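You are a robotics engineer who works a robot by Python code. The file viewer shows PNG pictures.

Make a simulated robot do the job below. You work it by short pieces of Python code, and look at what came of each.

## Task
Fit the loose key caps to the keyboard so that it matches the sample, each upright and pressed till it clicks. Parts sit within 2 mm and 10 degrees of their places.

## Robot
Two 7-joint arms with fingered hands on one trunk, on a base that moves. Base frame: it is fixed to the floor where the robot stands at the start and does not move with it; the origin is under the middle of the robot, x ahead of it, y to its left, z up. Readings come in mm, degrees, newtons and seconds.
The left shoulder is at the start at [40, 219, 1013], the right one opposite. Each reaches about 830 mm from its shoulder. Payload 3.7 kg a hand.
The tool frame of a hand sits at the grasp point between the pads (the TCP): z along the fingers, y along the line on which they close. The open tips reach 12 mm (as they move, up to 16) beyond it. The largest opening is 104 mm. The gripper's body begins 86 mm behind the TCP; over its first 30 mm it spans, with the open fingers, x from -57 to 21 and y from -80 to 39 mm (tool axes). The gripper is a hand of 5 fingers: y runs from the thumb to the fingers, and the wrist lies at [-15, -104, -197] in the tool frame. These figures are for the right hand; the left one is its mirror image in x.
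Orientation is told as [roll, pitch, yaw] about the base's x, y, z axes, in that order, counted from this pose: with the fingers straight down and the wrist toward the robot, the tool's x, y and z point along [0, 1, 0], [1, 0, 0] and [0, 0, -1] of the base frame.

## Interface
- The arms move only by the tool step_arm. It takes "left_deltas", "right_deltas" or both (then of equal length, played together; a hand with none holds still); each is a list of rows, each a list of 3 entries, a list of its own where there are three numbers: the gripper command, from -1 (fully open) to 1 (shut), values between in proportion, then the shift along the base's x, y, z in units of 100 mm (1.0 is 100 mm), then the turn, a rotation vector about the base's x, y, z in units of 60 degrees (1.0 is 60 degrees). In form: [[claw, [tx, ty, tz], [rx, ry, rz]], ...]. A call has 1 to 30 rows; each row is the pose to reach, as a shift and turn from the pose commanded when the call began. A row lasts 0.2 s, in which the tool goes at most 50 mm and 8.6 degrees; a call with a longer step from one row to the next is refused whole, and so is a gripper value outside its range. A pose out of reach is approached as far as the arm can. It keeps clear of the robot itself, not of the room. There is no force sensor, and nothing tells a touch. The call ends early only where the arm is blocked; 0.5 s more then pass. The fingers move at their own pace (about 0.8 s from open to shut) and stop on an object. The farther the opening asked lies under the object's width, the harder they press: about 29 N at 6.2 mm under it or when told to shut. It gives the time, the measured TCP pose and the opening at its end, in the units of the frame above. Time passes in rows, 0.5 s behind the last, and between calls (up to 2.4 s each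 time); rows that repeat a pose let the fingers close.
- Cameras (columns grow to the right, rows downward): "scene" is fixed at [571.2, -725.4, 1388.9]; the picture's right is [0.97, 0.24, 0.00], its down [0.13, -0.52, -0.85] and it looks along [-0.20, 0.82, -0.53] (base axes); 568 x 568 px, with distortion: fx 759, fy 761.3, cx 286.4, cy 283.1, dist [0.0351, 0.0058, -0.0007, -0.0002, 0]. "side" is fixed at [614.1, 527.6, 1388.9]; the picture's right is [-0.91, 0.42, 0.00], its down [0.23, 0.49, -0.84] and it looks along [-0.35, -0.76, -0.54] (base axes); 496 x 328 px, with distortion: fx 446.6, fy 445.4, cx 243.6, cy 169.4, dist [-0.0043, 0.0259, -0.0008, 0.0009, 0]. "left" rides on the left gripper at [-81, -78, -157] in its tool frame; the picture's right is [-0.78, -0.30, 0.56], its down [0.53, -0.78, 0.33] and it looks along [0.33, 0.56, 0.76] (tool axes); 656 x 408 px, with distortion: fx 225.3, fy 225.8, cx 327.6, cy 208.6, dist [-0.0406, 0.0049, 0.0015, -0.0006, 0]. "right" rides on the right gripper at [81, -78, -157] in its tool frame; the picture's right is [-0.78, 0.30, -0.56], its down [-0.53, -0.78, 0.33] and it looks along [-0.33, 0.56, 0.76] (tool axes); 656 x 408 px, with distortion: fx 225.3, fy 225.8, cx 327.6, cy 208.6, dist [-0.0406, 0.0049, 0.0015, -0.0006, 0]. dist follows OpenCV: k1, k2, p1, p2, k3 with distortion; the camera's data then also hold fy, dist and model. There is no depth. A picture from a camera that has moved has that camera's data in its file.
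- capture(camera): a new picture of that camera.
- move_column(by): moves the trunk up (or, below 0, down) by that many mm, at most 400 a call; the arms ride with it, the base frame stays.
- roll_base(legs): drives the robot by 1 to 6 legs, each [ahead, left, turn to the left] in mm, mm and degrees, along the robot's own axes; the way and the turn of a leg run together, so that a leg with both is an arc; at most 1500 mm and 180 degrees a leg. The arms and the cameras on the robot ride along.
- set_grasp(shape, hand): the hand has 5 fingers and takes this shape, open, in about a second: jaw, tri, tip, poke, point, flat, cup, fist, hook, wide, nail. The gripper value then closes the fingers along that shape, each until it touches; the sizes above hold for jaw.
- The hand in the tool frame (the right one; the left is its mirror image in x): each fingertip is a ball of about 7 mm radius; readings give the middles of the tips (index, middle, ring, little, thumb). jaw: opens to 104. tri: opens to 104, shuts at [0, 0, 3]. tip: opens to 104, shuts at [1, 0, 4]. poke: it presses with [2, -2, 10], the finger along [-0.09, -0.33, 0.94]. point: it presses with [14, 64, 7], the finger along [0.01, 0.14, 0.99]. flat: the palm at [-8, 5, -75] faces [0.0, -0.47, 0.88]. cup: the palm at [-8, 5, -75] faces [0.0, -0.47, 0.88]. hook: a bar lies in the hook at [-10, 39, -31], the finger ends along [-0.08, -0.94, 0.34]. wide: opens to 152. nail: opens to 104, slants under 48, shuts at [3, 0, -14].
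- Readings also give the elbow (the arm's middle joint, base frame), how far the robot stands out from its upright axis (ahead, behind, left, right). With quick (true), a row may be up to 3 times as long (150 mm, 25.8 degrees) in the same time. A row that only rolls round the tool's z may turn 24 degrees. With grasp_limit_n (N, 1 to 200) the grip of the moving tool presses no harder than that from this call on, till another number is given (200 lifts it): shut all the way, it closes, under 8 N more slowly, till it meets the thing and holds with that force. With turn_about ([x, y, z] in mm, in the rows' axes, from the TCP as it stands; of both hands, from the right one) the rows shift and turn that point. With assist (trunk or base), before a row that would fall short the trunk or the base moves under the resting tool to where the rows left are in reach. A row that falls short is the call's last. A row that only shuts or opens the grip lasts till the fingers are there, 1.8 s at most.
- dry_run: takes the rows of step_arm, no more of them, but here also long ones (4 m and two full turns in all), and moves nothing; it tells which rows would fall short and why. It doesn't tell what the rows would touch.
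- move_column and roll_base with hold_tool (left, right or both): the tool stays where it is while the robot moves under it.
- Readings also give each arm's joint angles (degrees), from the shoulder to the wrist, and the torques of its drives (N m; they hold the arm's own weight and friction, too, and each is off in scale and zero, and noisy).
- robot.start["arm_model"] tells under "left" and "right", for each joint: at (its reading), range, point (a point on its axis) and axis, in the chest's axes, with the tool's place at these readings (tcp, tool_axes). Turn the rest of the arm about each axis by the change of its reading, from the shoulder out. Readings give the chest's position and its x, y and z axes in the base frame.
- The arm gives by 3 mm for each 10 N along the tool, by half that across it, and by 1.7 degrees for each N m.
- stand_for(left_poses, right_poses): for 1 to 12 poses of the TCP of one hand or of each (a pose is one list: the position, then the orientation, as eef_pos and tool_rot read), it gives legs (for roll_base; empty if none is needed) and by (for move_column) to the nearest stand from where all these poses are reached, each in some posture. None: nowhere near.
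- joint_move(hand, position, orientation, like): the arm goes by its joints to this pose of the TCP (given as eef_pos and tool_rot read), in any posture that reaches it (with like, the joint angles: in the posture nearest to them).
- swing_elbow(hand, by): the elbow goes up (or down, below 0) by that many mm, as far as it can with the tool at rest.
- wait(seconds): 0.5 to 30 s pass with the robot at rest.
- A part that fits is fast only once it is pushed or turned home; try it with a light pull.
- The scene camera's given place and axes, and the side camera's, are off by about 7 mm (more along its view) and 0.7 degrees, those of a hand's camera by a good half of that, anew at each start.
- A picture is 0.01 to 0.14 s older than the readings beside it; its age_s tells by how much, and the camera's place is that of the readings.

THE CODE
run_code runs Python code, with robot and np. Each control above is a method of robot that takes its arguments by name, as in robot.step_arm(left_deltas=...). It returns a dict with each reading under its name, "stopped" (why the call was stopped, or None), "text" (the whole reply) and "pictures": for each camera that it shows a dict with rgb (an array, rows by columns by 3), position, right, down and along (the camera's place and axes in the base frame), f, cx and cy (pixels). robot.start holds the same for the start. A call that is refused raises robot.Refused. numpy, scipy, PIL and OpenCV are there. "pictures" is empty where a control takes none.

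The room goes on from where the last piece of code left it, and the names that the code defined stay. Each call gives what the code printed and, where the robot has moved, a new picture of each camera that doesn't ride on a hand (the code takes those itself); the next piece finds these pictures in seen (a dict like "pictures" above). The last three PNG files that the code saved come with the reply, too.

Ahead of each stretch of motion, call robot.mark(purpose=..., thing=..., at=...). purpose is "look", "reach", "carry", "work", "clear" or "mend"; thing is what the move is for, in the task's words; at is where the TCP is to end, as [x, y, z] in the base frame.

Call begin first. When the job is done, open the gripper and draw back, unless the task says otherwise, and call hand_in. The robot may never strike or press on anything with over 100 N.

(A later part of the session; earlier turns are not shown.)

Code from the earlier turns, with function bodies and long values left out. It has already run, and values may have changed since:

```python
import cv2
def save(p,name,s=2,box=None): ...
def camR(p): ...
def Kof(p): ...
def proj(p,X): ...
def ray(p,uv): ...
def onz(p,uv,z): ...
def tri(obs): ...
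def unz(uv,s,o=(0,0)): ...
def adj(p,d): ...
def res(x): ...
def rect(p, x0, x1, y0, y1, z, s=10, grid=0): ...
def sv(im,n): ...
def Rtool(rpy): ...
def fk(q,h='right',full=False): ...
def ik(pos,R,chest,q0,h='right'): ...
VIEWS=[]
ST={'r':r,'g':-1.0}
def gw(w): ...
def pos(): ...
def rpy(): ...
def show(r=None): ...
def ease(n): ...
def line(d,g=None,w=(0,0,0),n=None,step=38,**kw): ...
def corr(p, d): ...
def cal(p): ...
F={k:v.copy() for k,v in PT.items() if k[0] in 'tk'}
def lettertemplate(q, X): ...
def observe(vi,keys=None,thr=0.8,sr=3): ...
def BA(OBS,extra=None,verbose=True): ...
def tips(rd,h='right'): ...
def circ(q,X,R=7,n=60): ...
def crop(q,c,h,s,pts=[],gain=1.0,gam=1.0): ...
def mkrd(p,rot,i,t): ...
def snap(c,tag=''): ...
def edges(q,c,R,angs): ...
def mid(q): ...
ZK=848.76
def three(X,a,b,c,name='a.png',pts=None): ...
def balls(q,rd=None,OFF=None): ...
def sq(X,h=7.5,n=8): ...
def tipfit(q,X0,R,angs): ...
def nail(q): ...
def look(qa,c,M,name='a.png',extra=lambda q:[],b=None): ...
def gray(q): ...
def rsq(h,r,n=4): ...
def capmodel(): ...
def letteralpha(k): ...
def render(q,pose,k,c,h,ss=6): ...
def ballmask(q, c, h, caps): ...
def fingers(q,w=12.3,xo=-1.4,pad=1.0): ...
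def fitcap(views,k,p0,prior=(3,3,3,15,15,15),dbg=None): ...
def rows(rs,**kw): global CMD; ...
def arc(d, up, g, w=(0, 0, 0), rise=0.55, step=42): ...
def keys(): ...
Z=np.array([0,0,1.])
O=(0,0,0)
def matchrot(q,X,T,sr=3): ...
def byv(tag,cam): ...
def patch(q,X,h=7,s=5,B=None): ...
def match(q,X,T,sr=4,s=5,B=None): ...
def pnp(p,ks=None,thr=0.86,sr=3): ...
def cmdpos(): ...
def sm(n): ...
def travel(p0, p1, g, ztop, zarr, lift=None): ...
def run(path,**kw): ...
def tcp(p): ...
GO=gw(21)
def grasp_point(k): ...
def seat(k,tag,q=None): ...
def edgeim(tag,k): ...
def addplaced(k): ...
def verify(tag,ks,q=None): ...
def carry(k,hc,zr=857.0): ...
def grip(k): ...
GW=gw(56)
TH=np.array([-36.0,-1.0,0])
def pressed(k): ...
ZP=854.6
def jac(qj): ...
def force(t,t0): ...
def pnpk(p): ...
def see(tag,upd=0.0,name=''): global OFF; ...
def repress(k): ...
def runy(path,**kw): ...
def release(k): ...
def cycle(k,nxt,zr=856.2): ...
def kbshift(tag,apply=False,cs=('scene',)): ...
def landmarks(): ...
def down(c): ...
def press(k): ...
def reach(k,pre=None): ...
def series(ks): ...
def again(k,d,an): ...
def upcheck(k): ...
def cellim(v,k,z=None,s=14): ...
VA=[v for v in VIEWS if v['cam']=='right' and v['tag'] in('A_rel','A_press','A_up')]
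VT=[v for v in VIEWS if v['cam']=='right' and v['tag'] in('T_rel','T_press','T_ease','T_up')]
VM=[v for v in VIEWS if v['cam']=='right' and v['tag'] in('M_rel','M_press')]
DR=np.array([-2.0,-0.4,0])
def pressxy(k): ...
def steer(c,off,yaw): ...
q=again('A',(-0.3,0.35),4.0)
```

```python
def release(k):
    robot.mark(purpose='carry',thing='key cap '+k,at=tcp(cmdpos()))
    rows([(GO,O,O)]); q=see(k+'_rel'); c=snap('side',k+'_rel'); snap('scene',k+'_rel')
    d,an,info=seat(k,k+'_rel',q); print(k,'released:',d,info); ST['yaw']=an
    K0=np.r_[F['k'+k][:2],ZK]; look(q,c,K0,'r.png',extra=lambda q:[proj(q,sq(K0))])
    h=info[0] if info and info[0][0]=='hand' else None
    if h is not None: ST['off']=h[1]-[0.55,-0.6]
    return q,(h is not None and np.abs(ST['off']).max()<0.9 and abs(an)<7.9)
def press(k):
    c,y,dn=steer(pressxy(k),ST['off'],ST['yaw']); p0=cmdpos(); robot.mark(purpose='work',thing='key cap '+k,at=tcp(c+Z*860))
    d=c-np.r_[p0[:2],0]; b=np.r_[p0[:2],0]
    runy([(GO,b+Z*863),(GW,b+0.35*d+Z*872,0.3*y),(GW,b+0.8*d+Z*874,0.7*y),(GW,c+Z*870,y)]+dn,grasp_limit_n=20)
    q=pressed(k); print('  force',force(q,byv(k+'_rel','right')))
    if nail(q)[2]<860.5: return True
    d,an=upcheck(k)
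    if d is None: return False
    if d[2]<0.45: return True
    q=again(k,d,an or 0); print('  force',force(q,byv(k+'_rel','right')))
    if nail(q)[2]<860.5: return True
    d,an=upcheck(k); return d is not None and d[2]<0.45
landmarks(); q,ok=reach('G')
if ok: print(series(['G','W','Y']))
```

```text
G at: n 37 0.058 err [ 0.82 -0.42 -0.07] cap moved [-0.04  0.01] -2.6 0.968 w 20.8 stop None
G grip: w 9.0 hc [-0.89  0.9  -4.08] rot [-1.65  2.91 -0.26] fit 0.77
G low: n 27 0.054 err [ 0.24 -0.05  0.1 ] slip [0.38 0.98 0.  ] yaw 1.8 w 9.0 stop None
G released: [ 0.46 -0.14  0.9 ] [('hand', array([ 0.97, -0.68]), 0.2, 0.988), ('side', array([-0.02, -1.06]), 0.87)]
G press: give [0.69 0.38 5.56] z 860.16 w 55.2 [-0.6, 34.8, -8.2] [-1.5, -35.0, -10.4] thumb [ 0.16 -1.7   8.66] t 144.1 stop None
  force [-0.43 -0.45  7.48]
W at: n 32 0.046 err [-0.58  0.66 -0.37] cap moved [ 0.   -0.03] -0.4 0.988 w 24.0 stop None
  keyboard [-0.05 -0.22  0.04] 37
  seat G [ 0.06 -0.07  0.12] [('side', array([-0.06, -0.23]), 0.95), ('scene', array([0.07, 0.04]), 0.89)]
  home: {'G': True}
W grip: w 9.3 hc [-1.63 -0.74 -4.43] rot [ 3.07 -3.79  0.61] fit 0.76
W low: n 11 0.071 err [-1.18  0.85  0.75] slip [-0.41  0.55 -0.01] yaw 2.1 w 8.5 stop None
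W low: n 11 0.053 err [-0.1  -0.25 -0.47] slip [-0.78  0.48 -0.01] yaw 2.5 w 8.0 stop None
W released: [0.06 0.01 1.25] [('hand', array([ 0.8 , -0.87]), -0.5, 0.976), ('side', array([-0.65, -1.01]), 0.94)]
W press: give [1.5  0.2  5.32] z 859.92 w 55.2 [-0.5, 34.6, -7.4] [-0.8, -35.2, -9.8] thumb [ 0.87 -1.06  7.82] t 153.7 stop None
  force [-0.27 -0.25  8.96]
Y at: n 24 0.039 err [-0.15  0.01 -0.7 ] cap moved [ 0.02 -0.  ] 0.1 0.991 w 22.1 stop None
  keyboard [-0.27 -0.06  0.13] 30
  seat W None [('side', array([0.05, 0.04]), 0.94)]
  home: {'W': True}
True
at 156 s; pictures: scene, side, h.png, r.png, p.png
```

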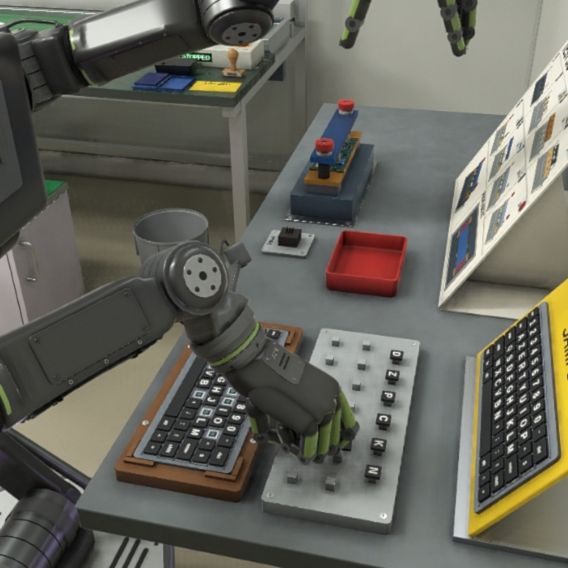

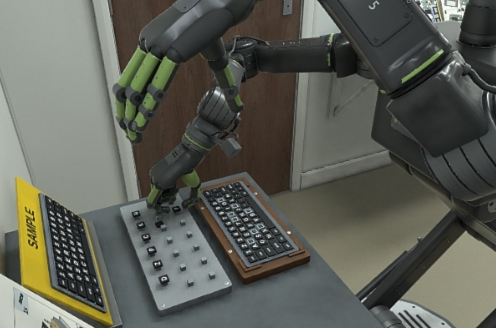

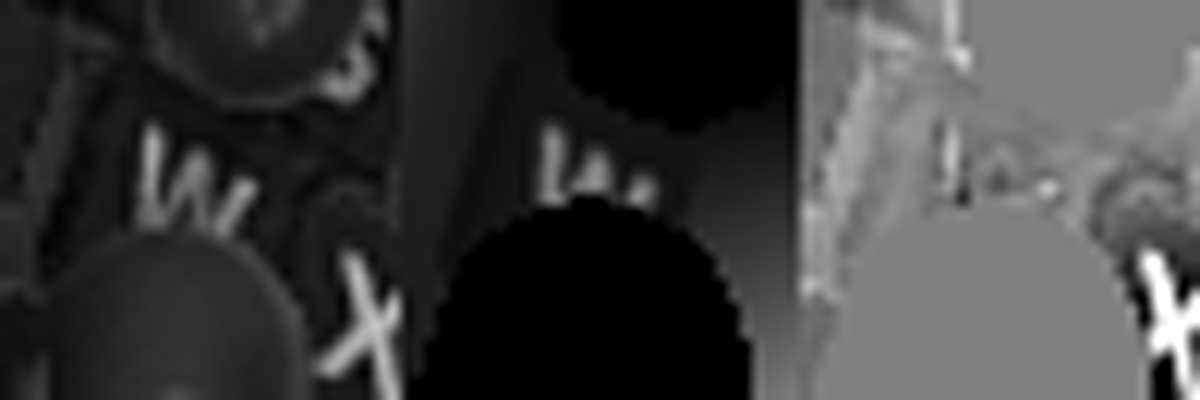

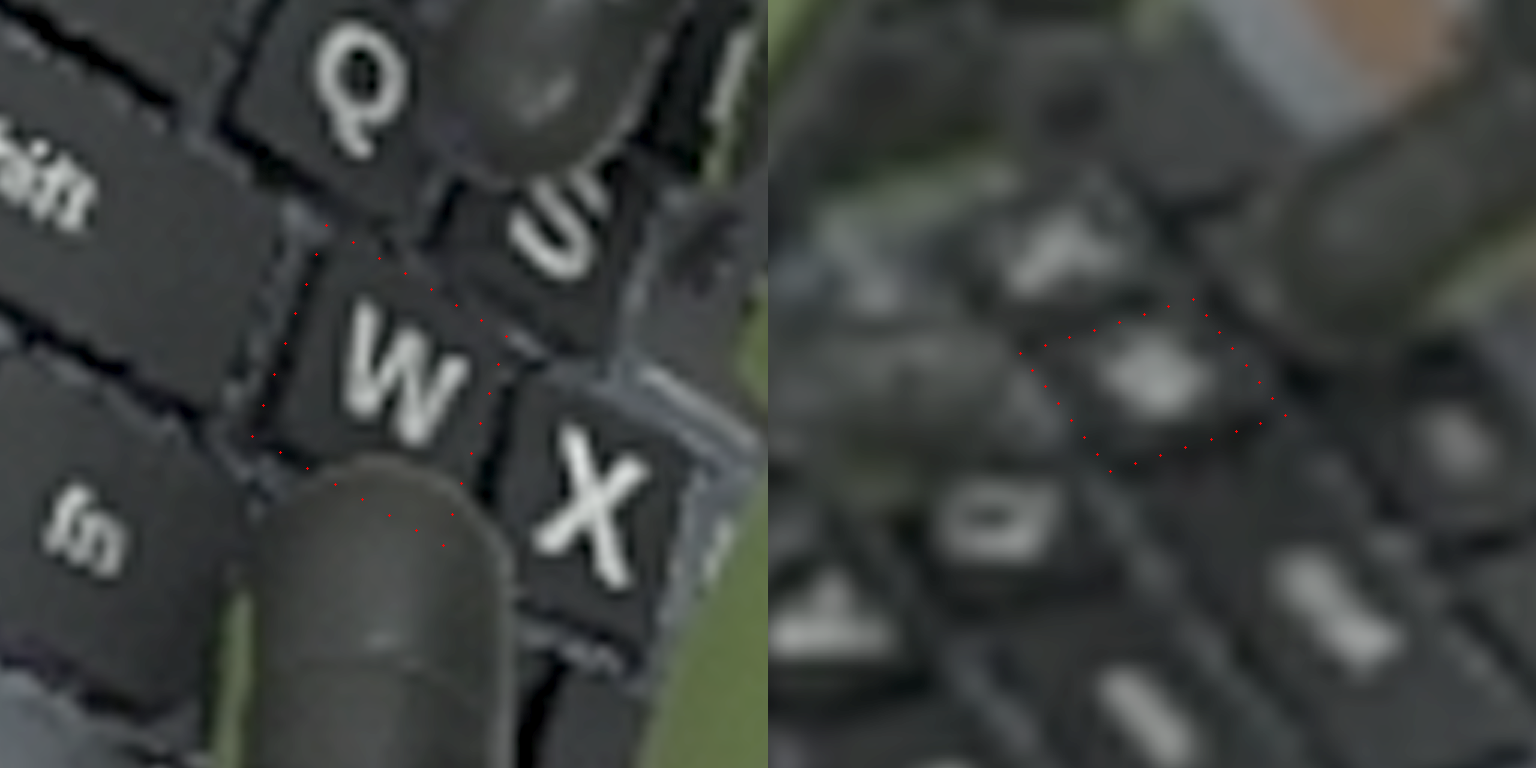

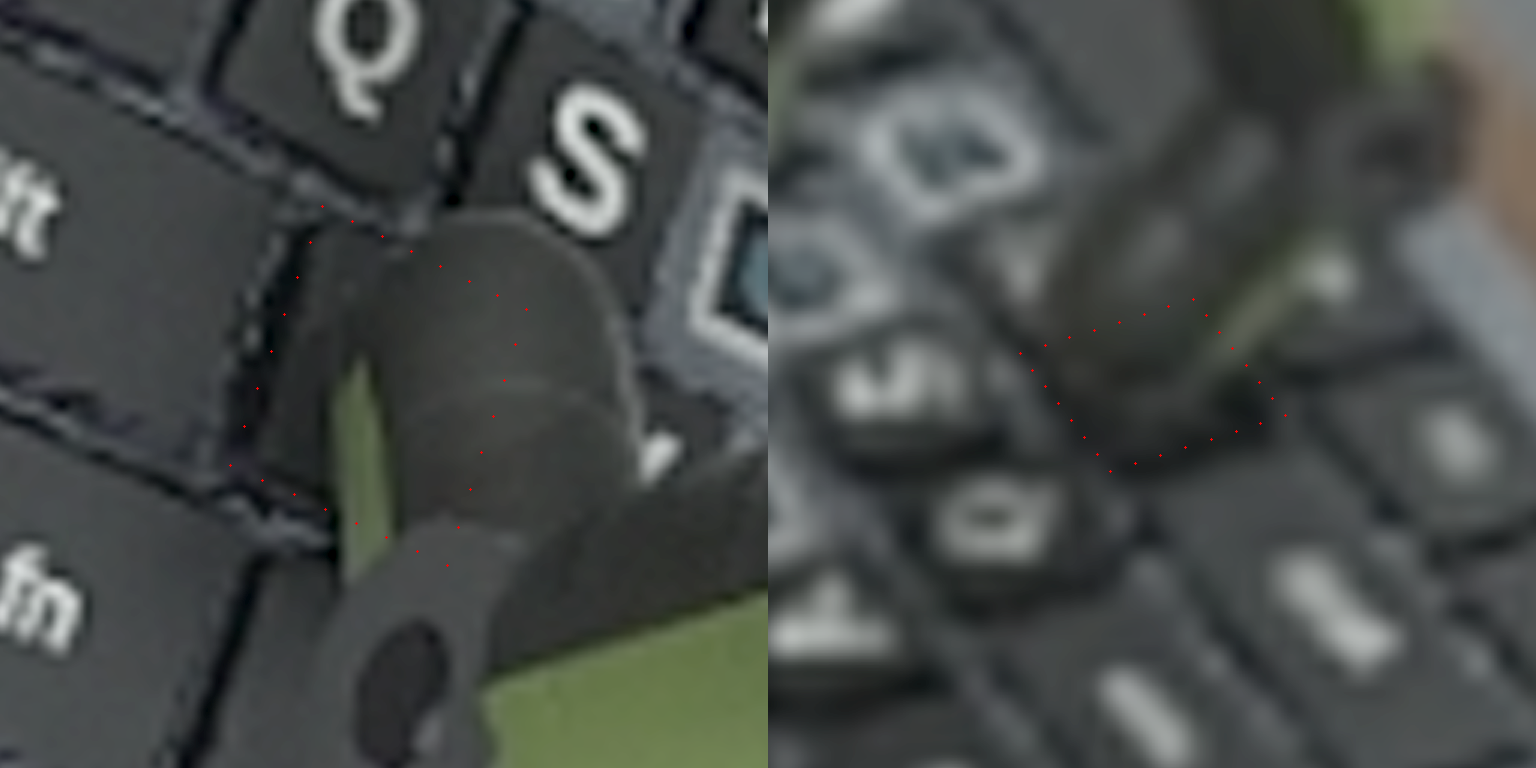

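```python
def series(ks):
    for a,b in zip(ks[:-1],ks[1:]):
        landmarks()
        if not cycle(a,b,856.4): print('stopped at',a); return False
    return True
print(series(['Y','N','K','C']))
```

```text
Y grip: w 9.7 hc [-1.34  0.56 -3.64] rot [ 1.41 -2.99  1.06] fit 0.82
Y low: n 30 0.065 err [ 0.8  -0.7   0.39] slip [ 0.75 -0.53 -0.01] yaw 3.5 w 9.6 stop None
Y released: [-0.21  0.44  1.51] [('hand', array([ 0.54, -0.33]), 8.0, 0.972), ('side', array([-0.97, -1.3 ]), 0.94)]
LANDING?
stopped at Y
False
at 161 s; pictures: scene, side, g.png, h.png, r.png
```

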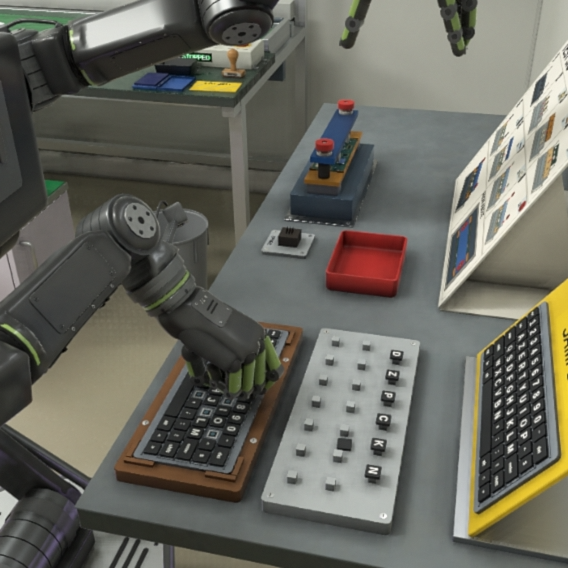

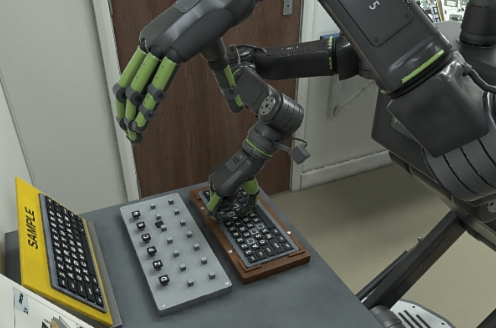

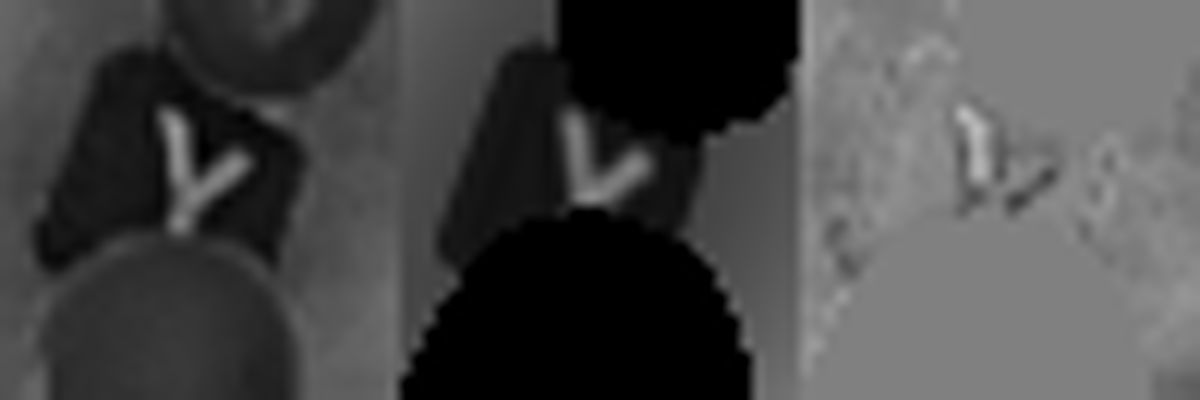

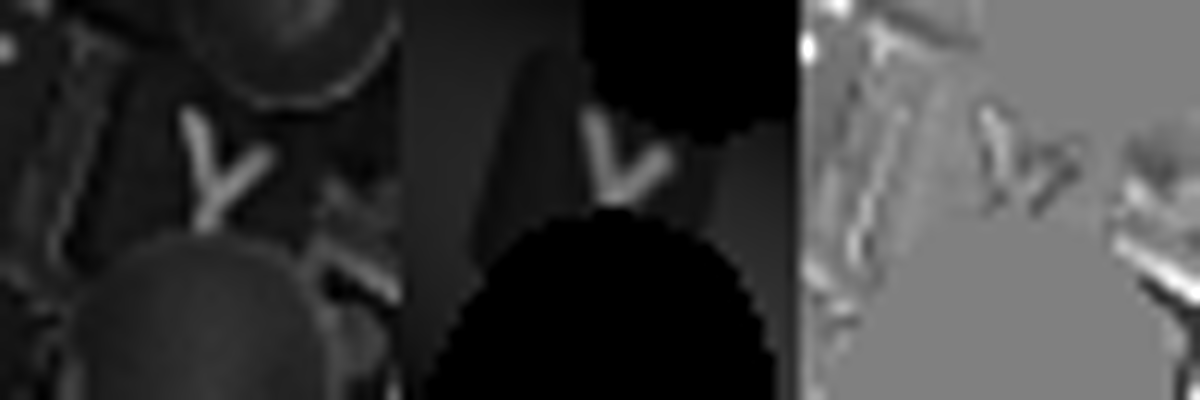

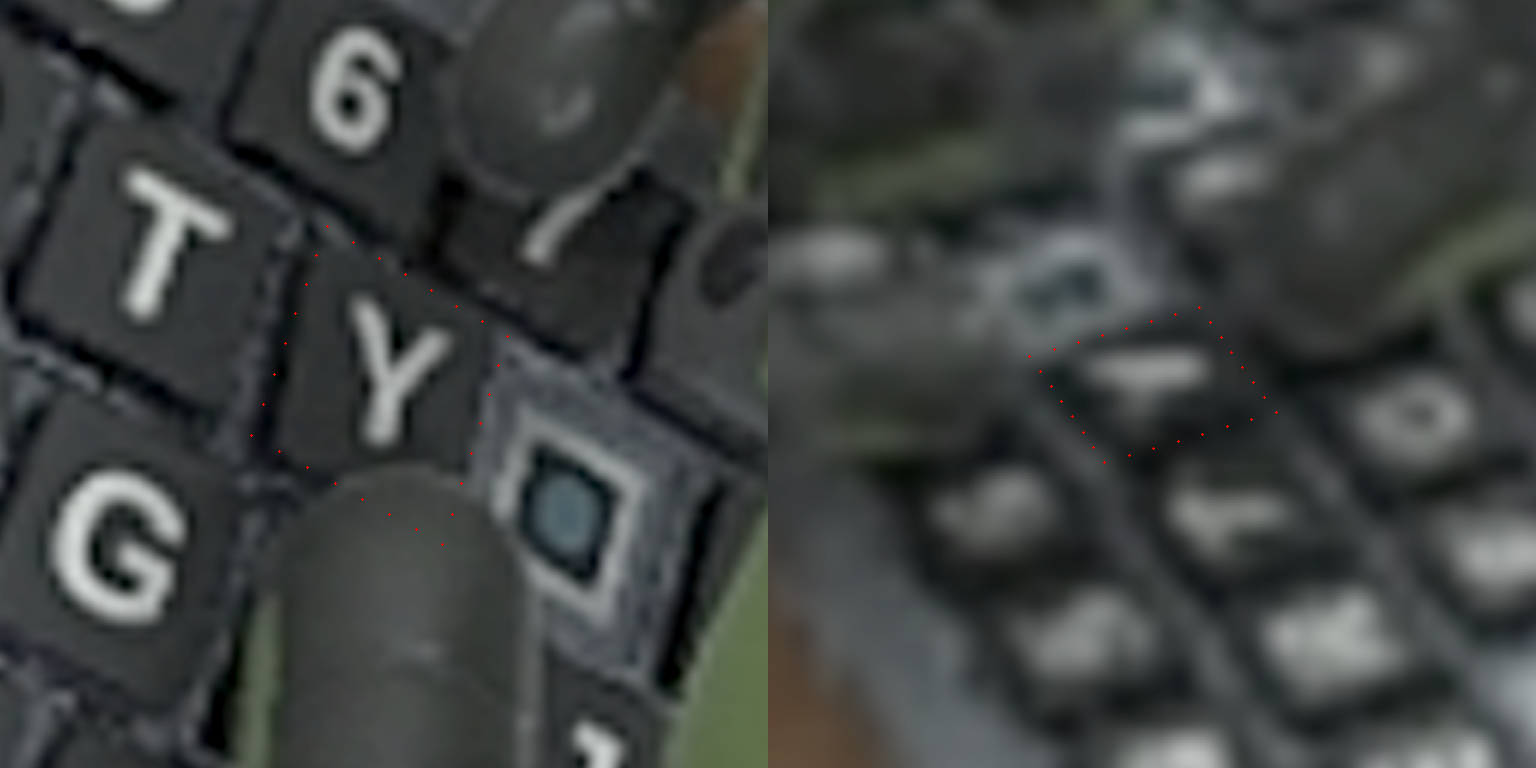

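```python
def matchrot(q,X,T,sr=3,angs=np.arange(-14,14.1,2)):
    best=[]
    for an in angs:
        n=T.shape[0]; Tm=cv2.warpAffine(T,cv2.getRotationMatrix2D(((n-1)/2,(n-1)/2),an,1),(n,n),borderMode=cv2.BORDER_REPLICATE)
        best.append(match(q,X,Tm,sr))
    sc_=np.array([b[1] for b in best]); i=int(sc_.argmax()); an=angs[i]
    if 0<i<len(angs)-1: an=an+(angs[1]-angs[0])*0.5*(sc_[i-1]-sc_[i+1])/(sc_[i-1]-2*sc_[i]+sc_[i+1])
    return best[i][0],round(float(an),1),round(float(sc_[i]),3)
def steer(c,off,yaw):
    off=np.array(off[:2],float); dr=np.r_[np.clip(-1.2*off,-0.6,0.6),0]; y=float(np.clip(1.0*yaw,-11,11)) if abs(yaw)>2 else 0.
    c=c-0.5*dr
    return c,y,[(GW,c+Z*864.5,y),(GW,c+0.1*DR+Z*861.3,y),(GW,c+0.7*dr+0.3*DR+Z*860,0.3*y),(GW,c+dr+0.6*DR+Z*857.6,0),(GW,c+dr+DR+Z*ZP,0)]
q=pnpk(byv('Y_rel','right')); d,an,info=seat('Y','Y_rel',q); print(an); ST['yaw']=an
if abs(an)<11.5:
    ok=press('Y'); print(ok)
    if ok:
        q,ok=reach('N'); print(ok,verify('N_at',['Y']))
```

```text
8.0
Y press: give [0.82 1.24 6.26] z 860.86 w 55.5 [0.6, 34.7, -7.6] [1.0, -34.0, -10.3] thumb [1.58 1.43 9.32] t 163.0 stop None
  force [-1.54  0.3   9.17]
  up: [-0.27  0.18  1.22] -4.0 [('side', array([-1.01, -1.28]), 0.93), ('scene', array([-0.63,  1.5 ]), 0.91)]
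Y press: give [0.18 0.8  5.34] z 859.94 w 55.7 [0.6, 34.7, -7.6] [0.0, -35.0, -9.6] thumb [ 0.11 -0.    7.76] t 165.6 stop None
  force [-0.44 -0.13  7.05]
True
N at: n 24 0.05 err [ 0.46  0.44 -0.47] cap moved [-0.02 -0.  ] 0.1 0.955 w 22.9 stop None
  keyboard [-0.32 -0.08  0.1 ] 37
  seat Y [-0.03  0.12 -0.05] [('side', array([-0.06,  0.16]), 0.88), ('scene', array([0.04, 0.04]), 0.9)]
True {'Y': True}
at 168 s; pictures: scene, side, p.png
```

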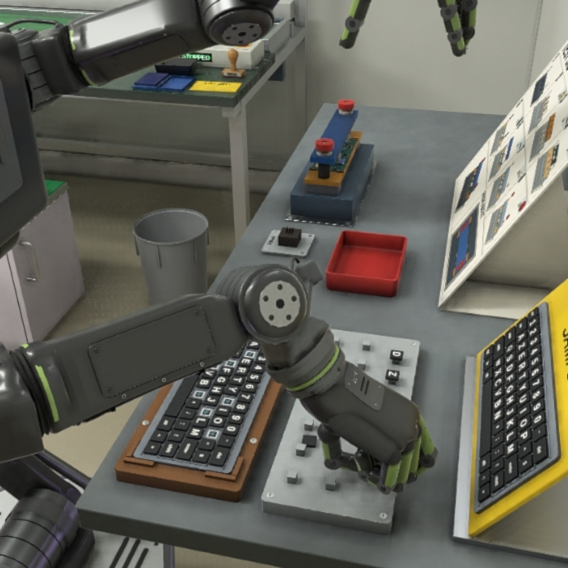

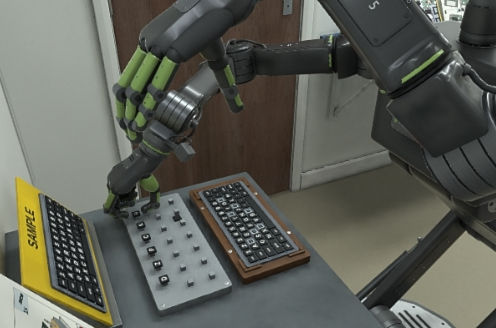

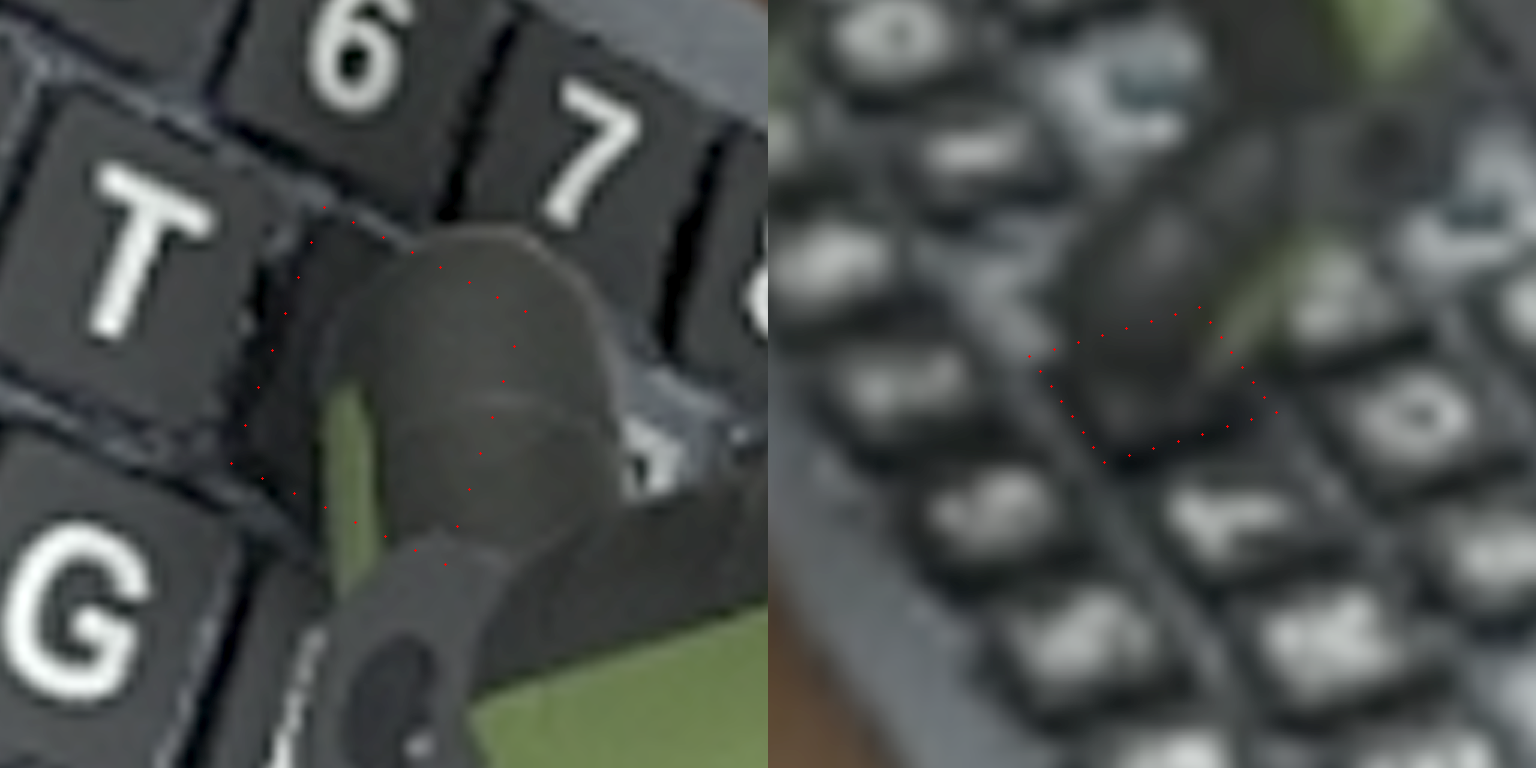

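```python
_rel=release
def release(k):
    q,ok=_rel(k); return q,(ok or (abs(ST['yaw'])<11 and np.abs(ST['off']).max()<0.9 and seat(k,k+'_rel',q)[2][0][0]=='hand'))
print(series(['N','K','C','P']))
```

```text
N grip: w 10.4 hc [-1.23 -0.21 -3.29] rot [ 3.41 -4.81  1.09] fit 1.15
N low: n 30 0.061 err [ 1.14 -0.89  0.14] slip [ 0.55 -0.34 -0.01] yaw -1.6 w 10.1 stop None
N low: n 30 0.06 err [-0.46 -0.51  0.06] slip [ 0.55 -0.34 -0.01] yaw -2.2 w 10.1 stop None
N released: [0.   0.42 1.41] [('hand', array([ 0.76, -0.4 ]), -2.4, 0.946), ('side', array([-0.8 , -1.14]), 0.86)]
N press: give [0.28 1.   5.24] z 859.84 w 55.0 [-0.1, 35.3, -8.4] [-0.6, -34.6, -10.0] thumb [ 0.35 -0.36  8.12] t 176.3 stop None
  force [-1.69 -0.61 10.03]
K at: n 33 0.046 err [-0.36  1.02  0.09] cap moved [-0.08 -0.03] 0.7 0.964 w 22.9 stop None
  keyboard [-0.38 -0.06  0.03] 42
  seat N [ 0.29 -0.05  0.05] [('side', array([ 0.42, -0.04]), 0.87), ('scene', array([0.12, 0.08]), 0.93)]
  home: {'N': True}
K grip: w 9.6 hc [-1.02 -0.85 -4.54] rot [ 1.98 -2.75  0.22] fit 0.9
K low: n 36 0.084 err [ 0.59 -0.06  0.47] slip [ 0.09  0.15 -0.01] yaw 4.3 w 9.4 stop None
K released: [0.11 0.51 1.43] [('hand', array([ 0.74, -0.15]), 4.5, 0.953), ('side', array([-0.64, -1.35]), 0.86)]
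K press: give [0.41 0.55 6.24] z 860.84 w 55.0 [-0.5, 35.3, -7.7] [0.3, -34.8, -10.0] thumb [ 0.19 -0.15  8.88] t 186.5 stop None
  force [-2.19 -0.48 10.94]
  up: [-0.19  0.44  1.41] -4.4 [('hand', array([ 0.15, -0.02]), -4.4, 0.85), ('side', array([-1.21, -1.64]), 0.89), ('scene', array([-0.61,  1.73]), 0.92)]
K press: give [-0.03  0.77  5.6 ] z 860.2 w 55.5 [-0.5, 35.3, -7.7] [-0.1, -34.6, -9.4] thumb [ 0.3  -0.19  7.94] t 189.0 stop None
  force [-2.12  0.2   8.7 ]
C at: n 38 0.053 err [-0.19  0.83  0.35] cap moved [ 0.02 -0.01] -2.4 0.971 w 23.1 stop None
  keyboard [-0.38 -0.09  0.02] 44
  seat K [ 0.23 -0.04  0.13] [('side', array([ 0.34, -0.12]), 0.92), ('scene', array([-0.  ,  0.17]), 0.92)]
  home: {'K': True}
C grip: w 8.5 hc [-1.46 -0.76 -4.82] rot [ 0.55  0.27 -1.06] fit 0.88
C low: n 19 0.065 err [-0.07 -0.13 -0.46] slip [-0.08  0.36 -0.01] yaw -1.6 w 8.4 stop None
C released: [-0.06 -0.11  1.27] [('hand', array([ 0.52, -0.71]), -6.1, 0.951), ('side', array([-0.78, -1.58]), 0.83)]
C press: give [0.45 0.57 5.55] z 860.15 w 55.5 [0.2, 35.4, -7.8] [-0.7, -34.2, -8.8] thumb [ 0.99 -0.52  7.05] t 199.0 stop None
  force [-0.27 -0.94  7.47]
P at: n 35 0.052 err [ 0.22  0.86 -0.09] cap moved [-0.01 -0.01] 0.5 0.978 w 23.6 stop None
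  keyboard [-0.39 -0.12  0.02] 43
  seat C [ 0.1  -0.15  0.06] [('side', array([-0.03, -0.26]), 0.85), ('scene', array([ 0.17, -0.13]), 0.93)]
  home: {'C': True}
True
at 202 s; pictures: scene, side, h.png, r.png, p.png
```

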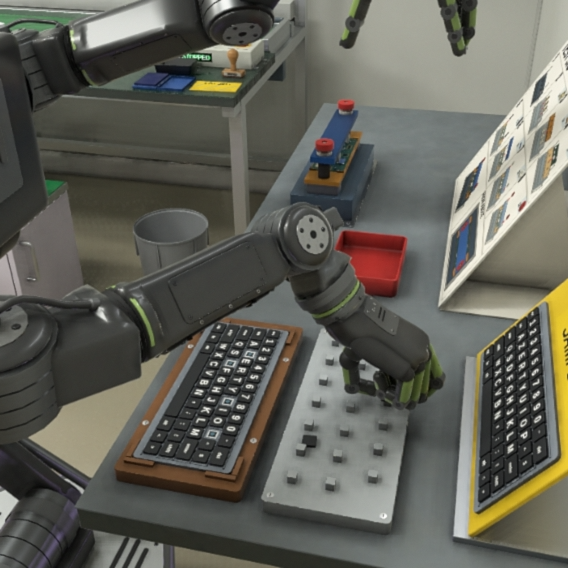

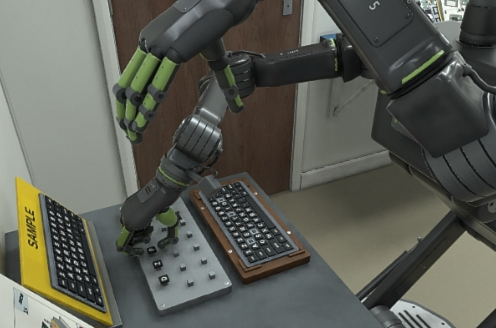

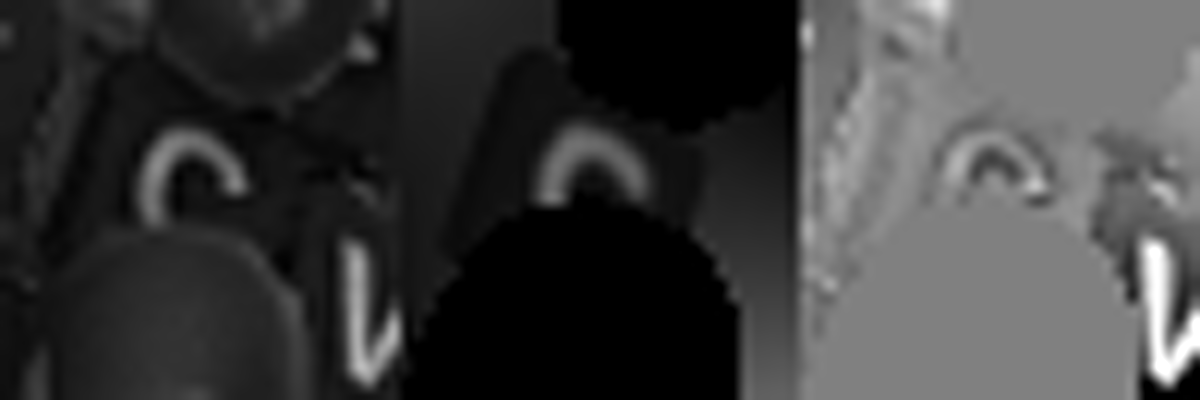

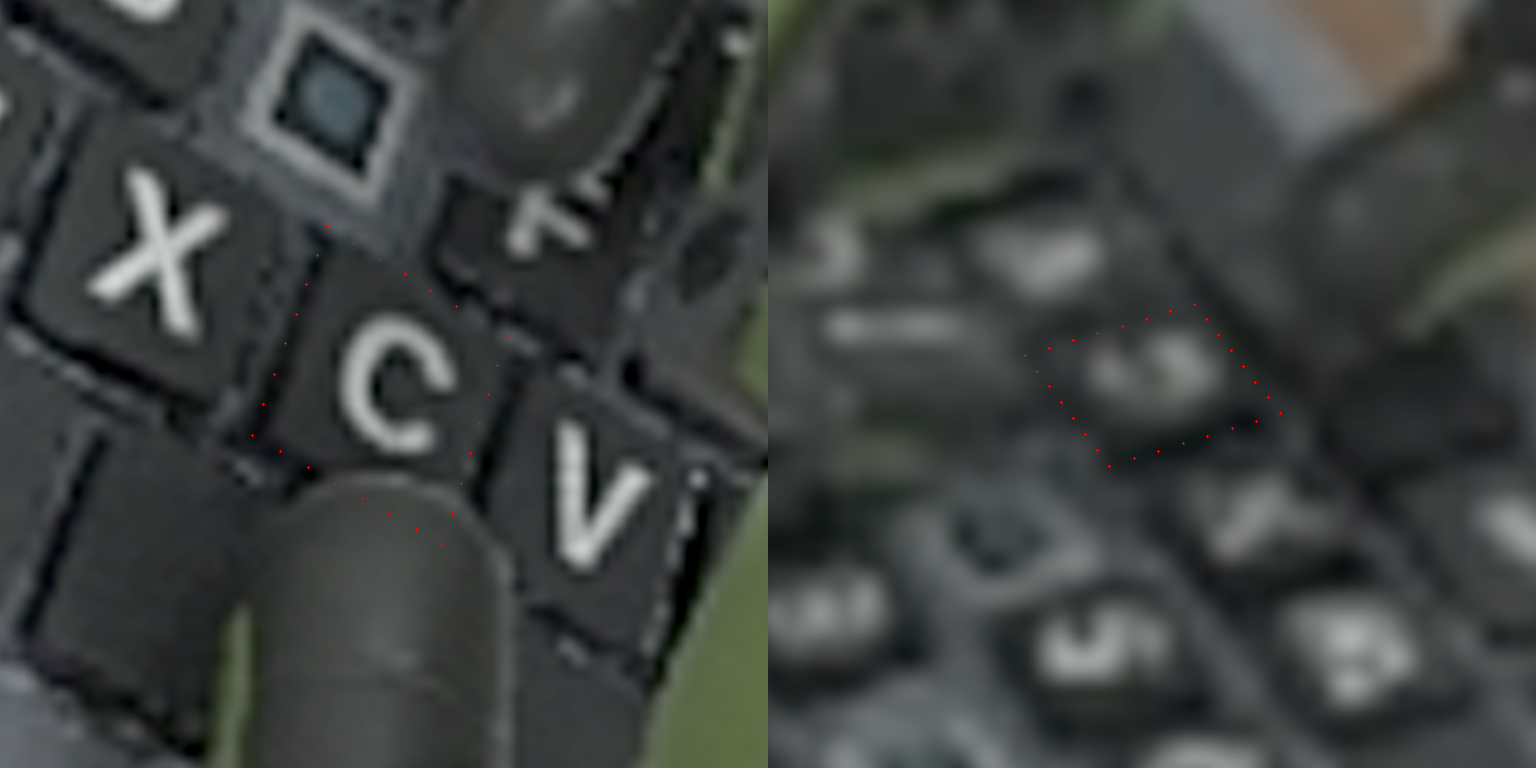

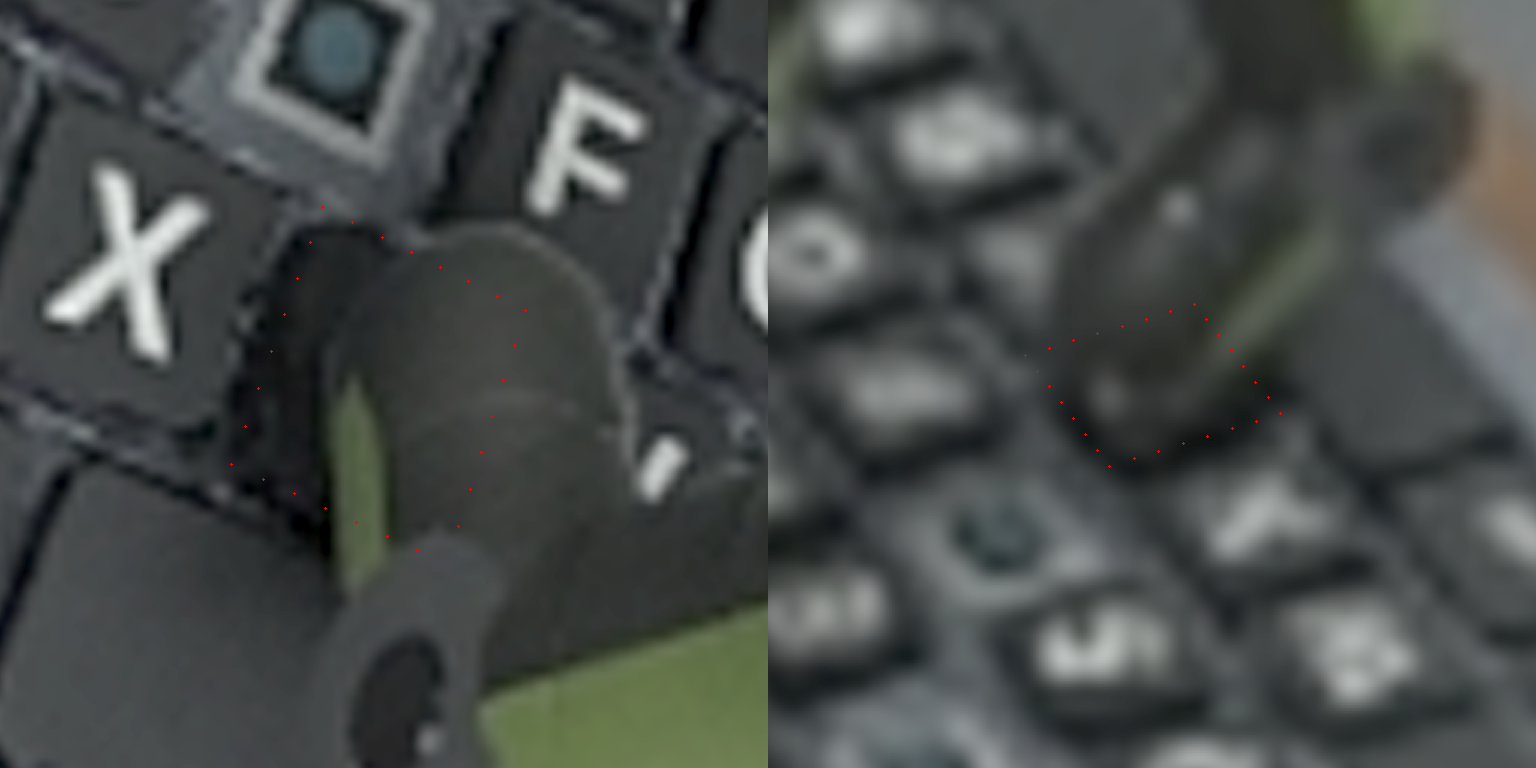

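```python
ZPL=842.2
T=[]
sel=[v for v in VIEWS if v['cam']=='scene' and v['tag'] in('col','J_rel','E_at','G_rel','W_rel','Y_rel','Y_up','N_at','N_rel','K_rel','C_rel','P_at')]
for v in sel:
    im=rect(cal(v),420,495,-190,-115,845,4,0); cv2.putText(im,v['tag']+' '+str(v['rd'].get('time_s','')),(2,14),0,0.5,(255,255,0),1); T.append(im)
while len(T)%4: T.append(T[0]*0)
sv(np.vstack([np.hstack(T[i:i+4]) for i in range(0,len(T),4)]),'a.png')
q=pnp(byv('N_at','right')); sv(rect(q,420,495,-190,-115,845,10,10),'b.png')
```

```text
at 202 s; pictures: a.png, b.png
```

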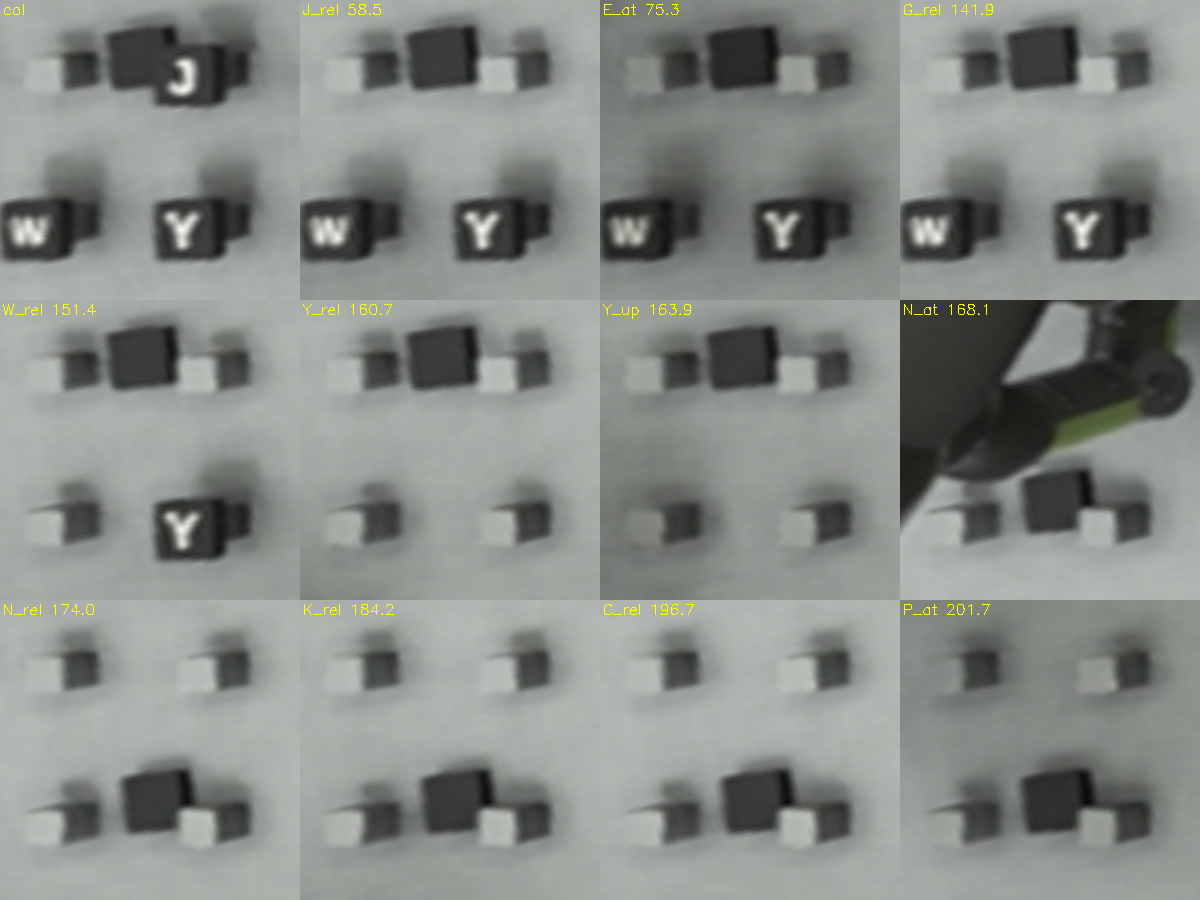

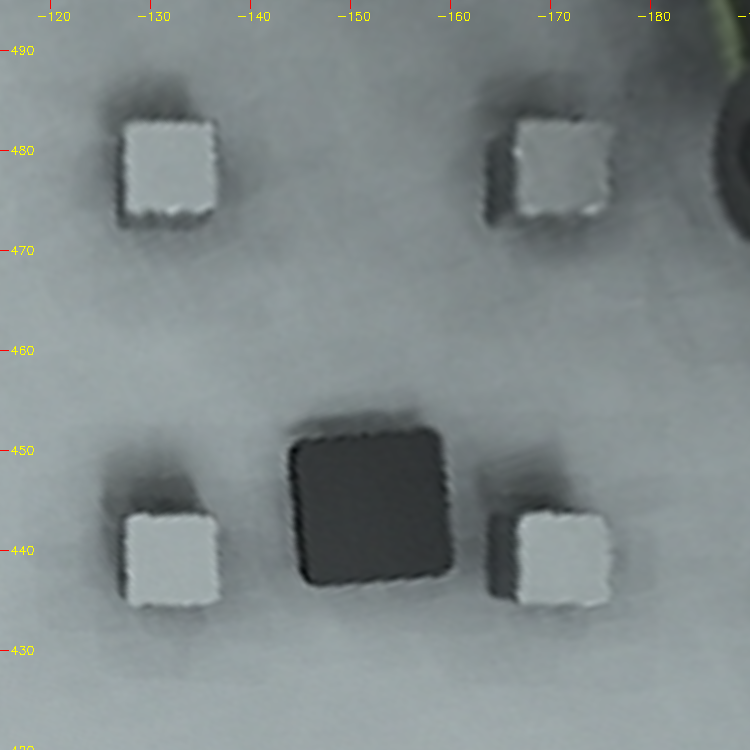

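```python
ok=series(['P','Z','D'])
if ok: landmarks(); ok=cycle('D',None,856.4)
print(ok)
```

```text
P grip: w 9.5 hc [-1.36 -0.74 -4.04] rot [ 1.36 -1.14  1.04] fit 0.83
P low: n 37 0.115 err [-0.26 -0.64  0.47] slip [ 0.15  0.07 -0.01] yaw -0.8 w 9.2 stop None
P released: [ 0.39 -0.49  1.06] [('hand', array([ 0.86, -0.97]), -2.2, 0.966), ('side', array([-0.12, -1.95]), 0.88)]
P press: give [0.92 0.58 6.34] z 860.94 w 55.0 [-0.1, 35.3, -7.9] [-1.4, -35.1, -9.5] thumb [ 0.4  -1.13  8.66] t 208.9 stop None
  force [-0.07  0.12  9.56]
  up: [-0.02  0.11  1.2 ] 0.0 [('side', array([-0.48, -1.37]), 0.88), ('scene', array([-0.65,  1.38]), 0.95)]
P press: give [0.21 0.42 5.34] z 859.94 w 55.2 [-0.1, 35.3, -7.9] [-0.5, -34.8, -10.5] thumb [ 0.2  -0.67  8.66] t 211.2 stop None
  force [-1.65 -0.07  8.83]
Z at: n 30 0.06 err [-0.9   0.45 -0.19] cap moved [-0.03 -0.  ] -1.4 0.965 w 23.3 stop None
  keyboard [-0.38 -0.17  0.02] 41
  seat P None [('scene', array([ 0.1 , -0.13]), 0.95)]
  home: {'P': True}
Z grip: w 9.0 hc [-1.59  0.21 -4.1 ] rot [ 2.84 -2.32  0.28] fit 0.9
Z low: n 16 0.079 err [ 0.01 -0.93  0.27] slip [ 0.21 -0.17 -0.  ] yaw 0.3 w 8.9 stop None
Z low: n 16 0.106 err [ 0.52 -0.08  0.12] slip [ 0.16 -0.12 -0.01] yaw 0.5 w 8.9 stop None
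Z released: [ 0.4  -0.05  1.06] [('hand', array([ 0.98, -0.7 ]), -0.8, 0.95), ('side', array([-0.14, -1.01]), 0.94)]
Z press: give [0.24 0.4  6.28] z 860.88 w 55.3 [0.0, 35.6, -8.4] [-0.8, -35.9, -9.8] thumb [-1.16 -0.95  8.9 ] t 222.0 stop None
  force [-1.06 -0.93  9.99]
  up: [ 0.   -0.04 -0.01] 4.2 [('side', array([-0.08, -0.06]), 0.94), ('scene', array([ 0.09, -0.1 ]), 0.94)]
D at: n 25 0.068 err [-0.15  0.47 -0.15] cap moved [ 0.02 -0.05] -0.1 0.97 w 22.9 stop None
  keyboard [-0.4  -0.16  0.01] 39
  seat Z [ 0.04 -0.02  0.01] [('side', array([-0.02, -0.05]), 0.94), ('scene', array([ 0.09, -0.03]), 0.95)]
  home: {'Z': True}
D grip: w 8.9 hc [-1.77 -0.74 -4.74] rot [ 1.95 -3.29  0.74] fit 0.93
D low: n 18 0.061 err [-0.38 -0.04 -0.14] slip [-0.1   0.51 -0.01] yaw -0.7 w 8.1 stop None
D released: [-0.24 -0.08  1.33] [('hand', array([ 0.33, -0.64]), 0.5, 0.969), ('side', array([-0.94, -1.67]), 0.92)]
D press: give [0.56 1.02 5.84] z 860.44 w 55.0 [0.9, 35.2, -7.3] [0.6, -35.6, -10.4] thumb [-0.16  1.04  9.  ] t 232.0 stop None
  force [-1.35  1.19 10.04]
True
at 232 s; pictures: scene, side, h.png, r.png, p.png
```

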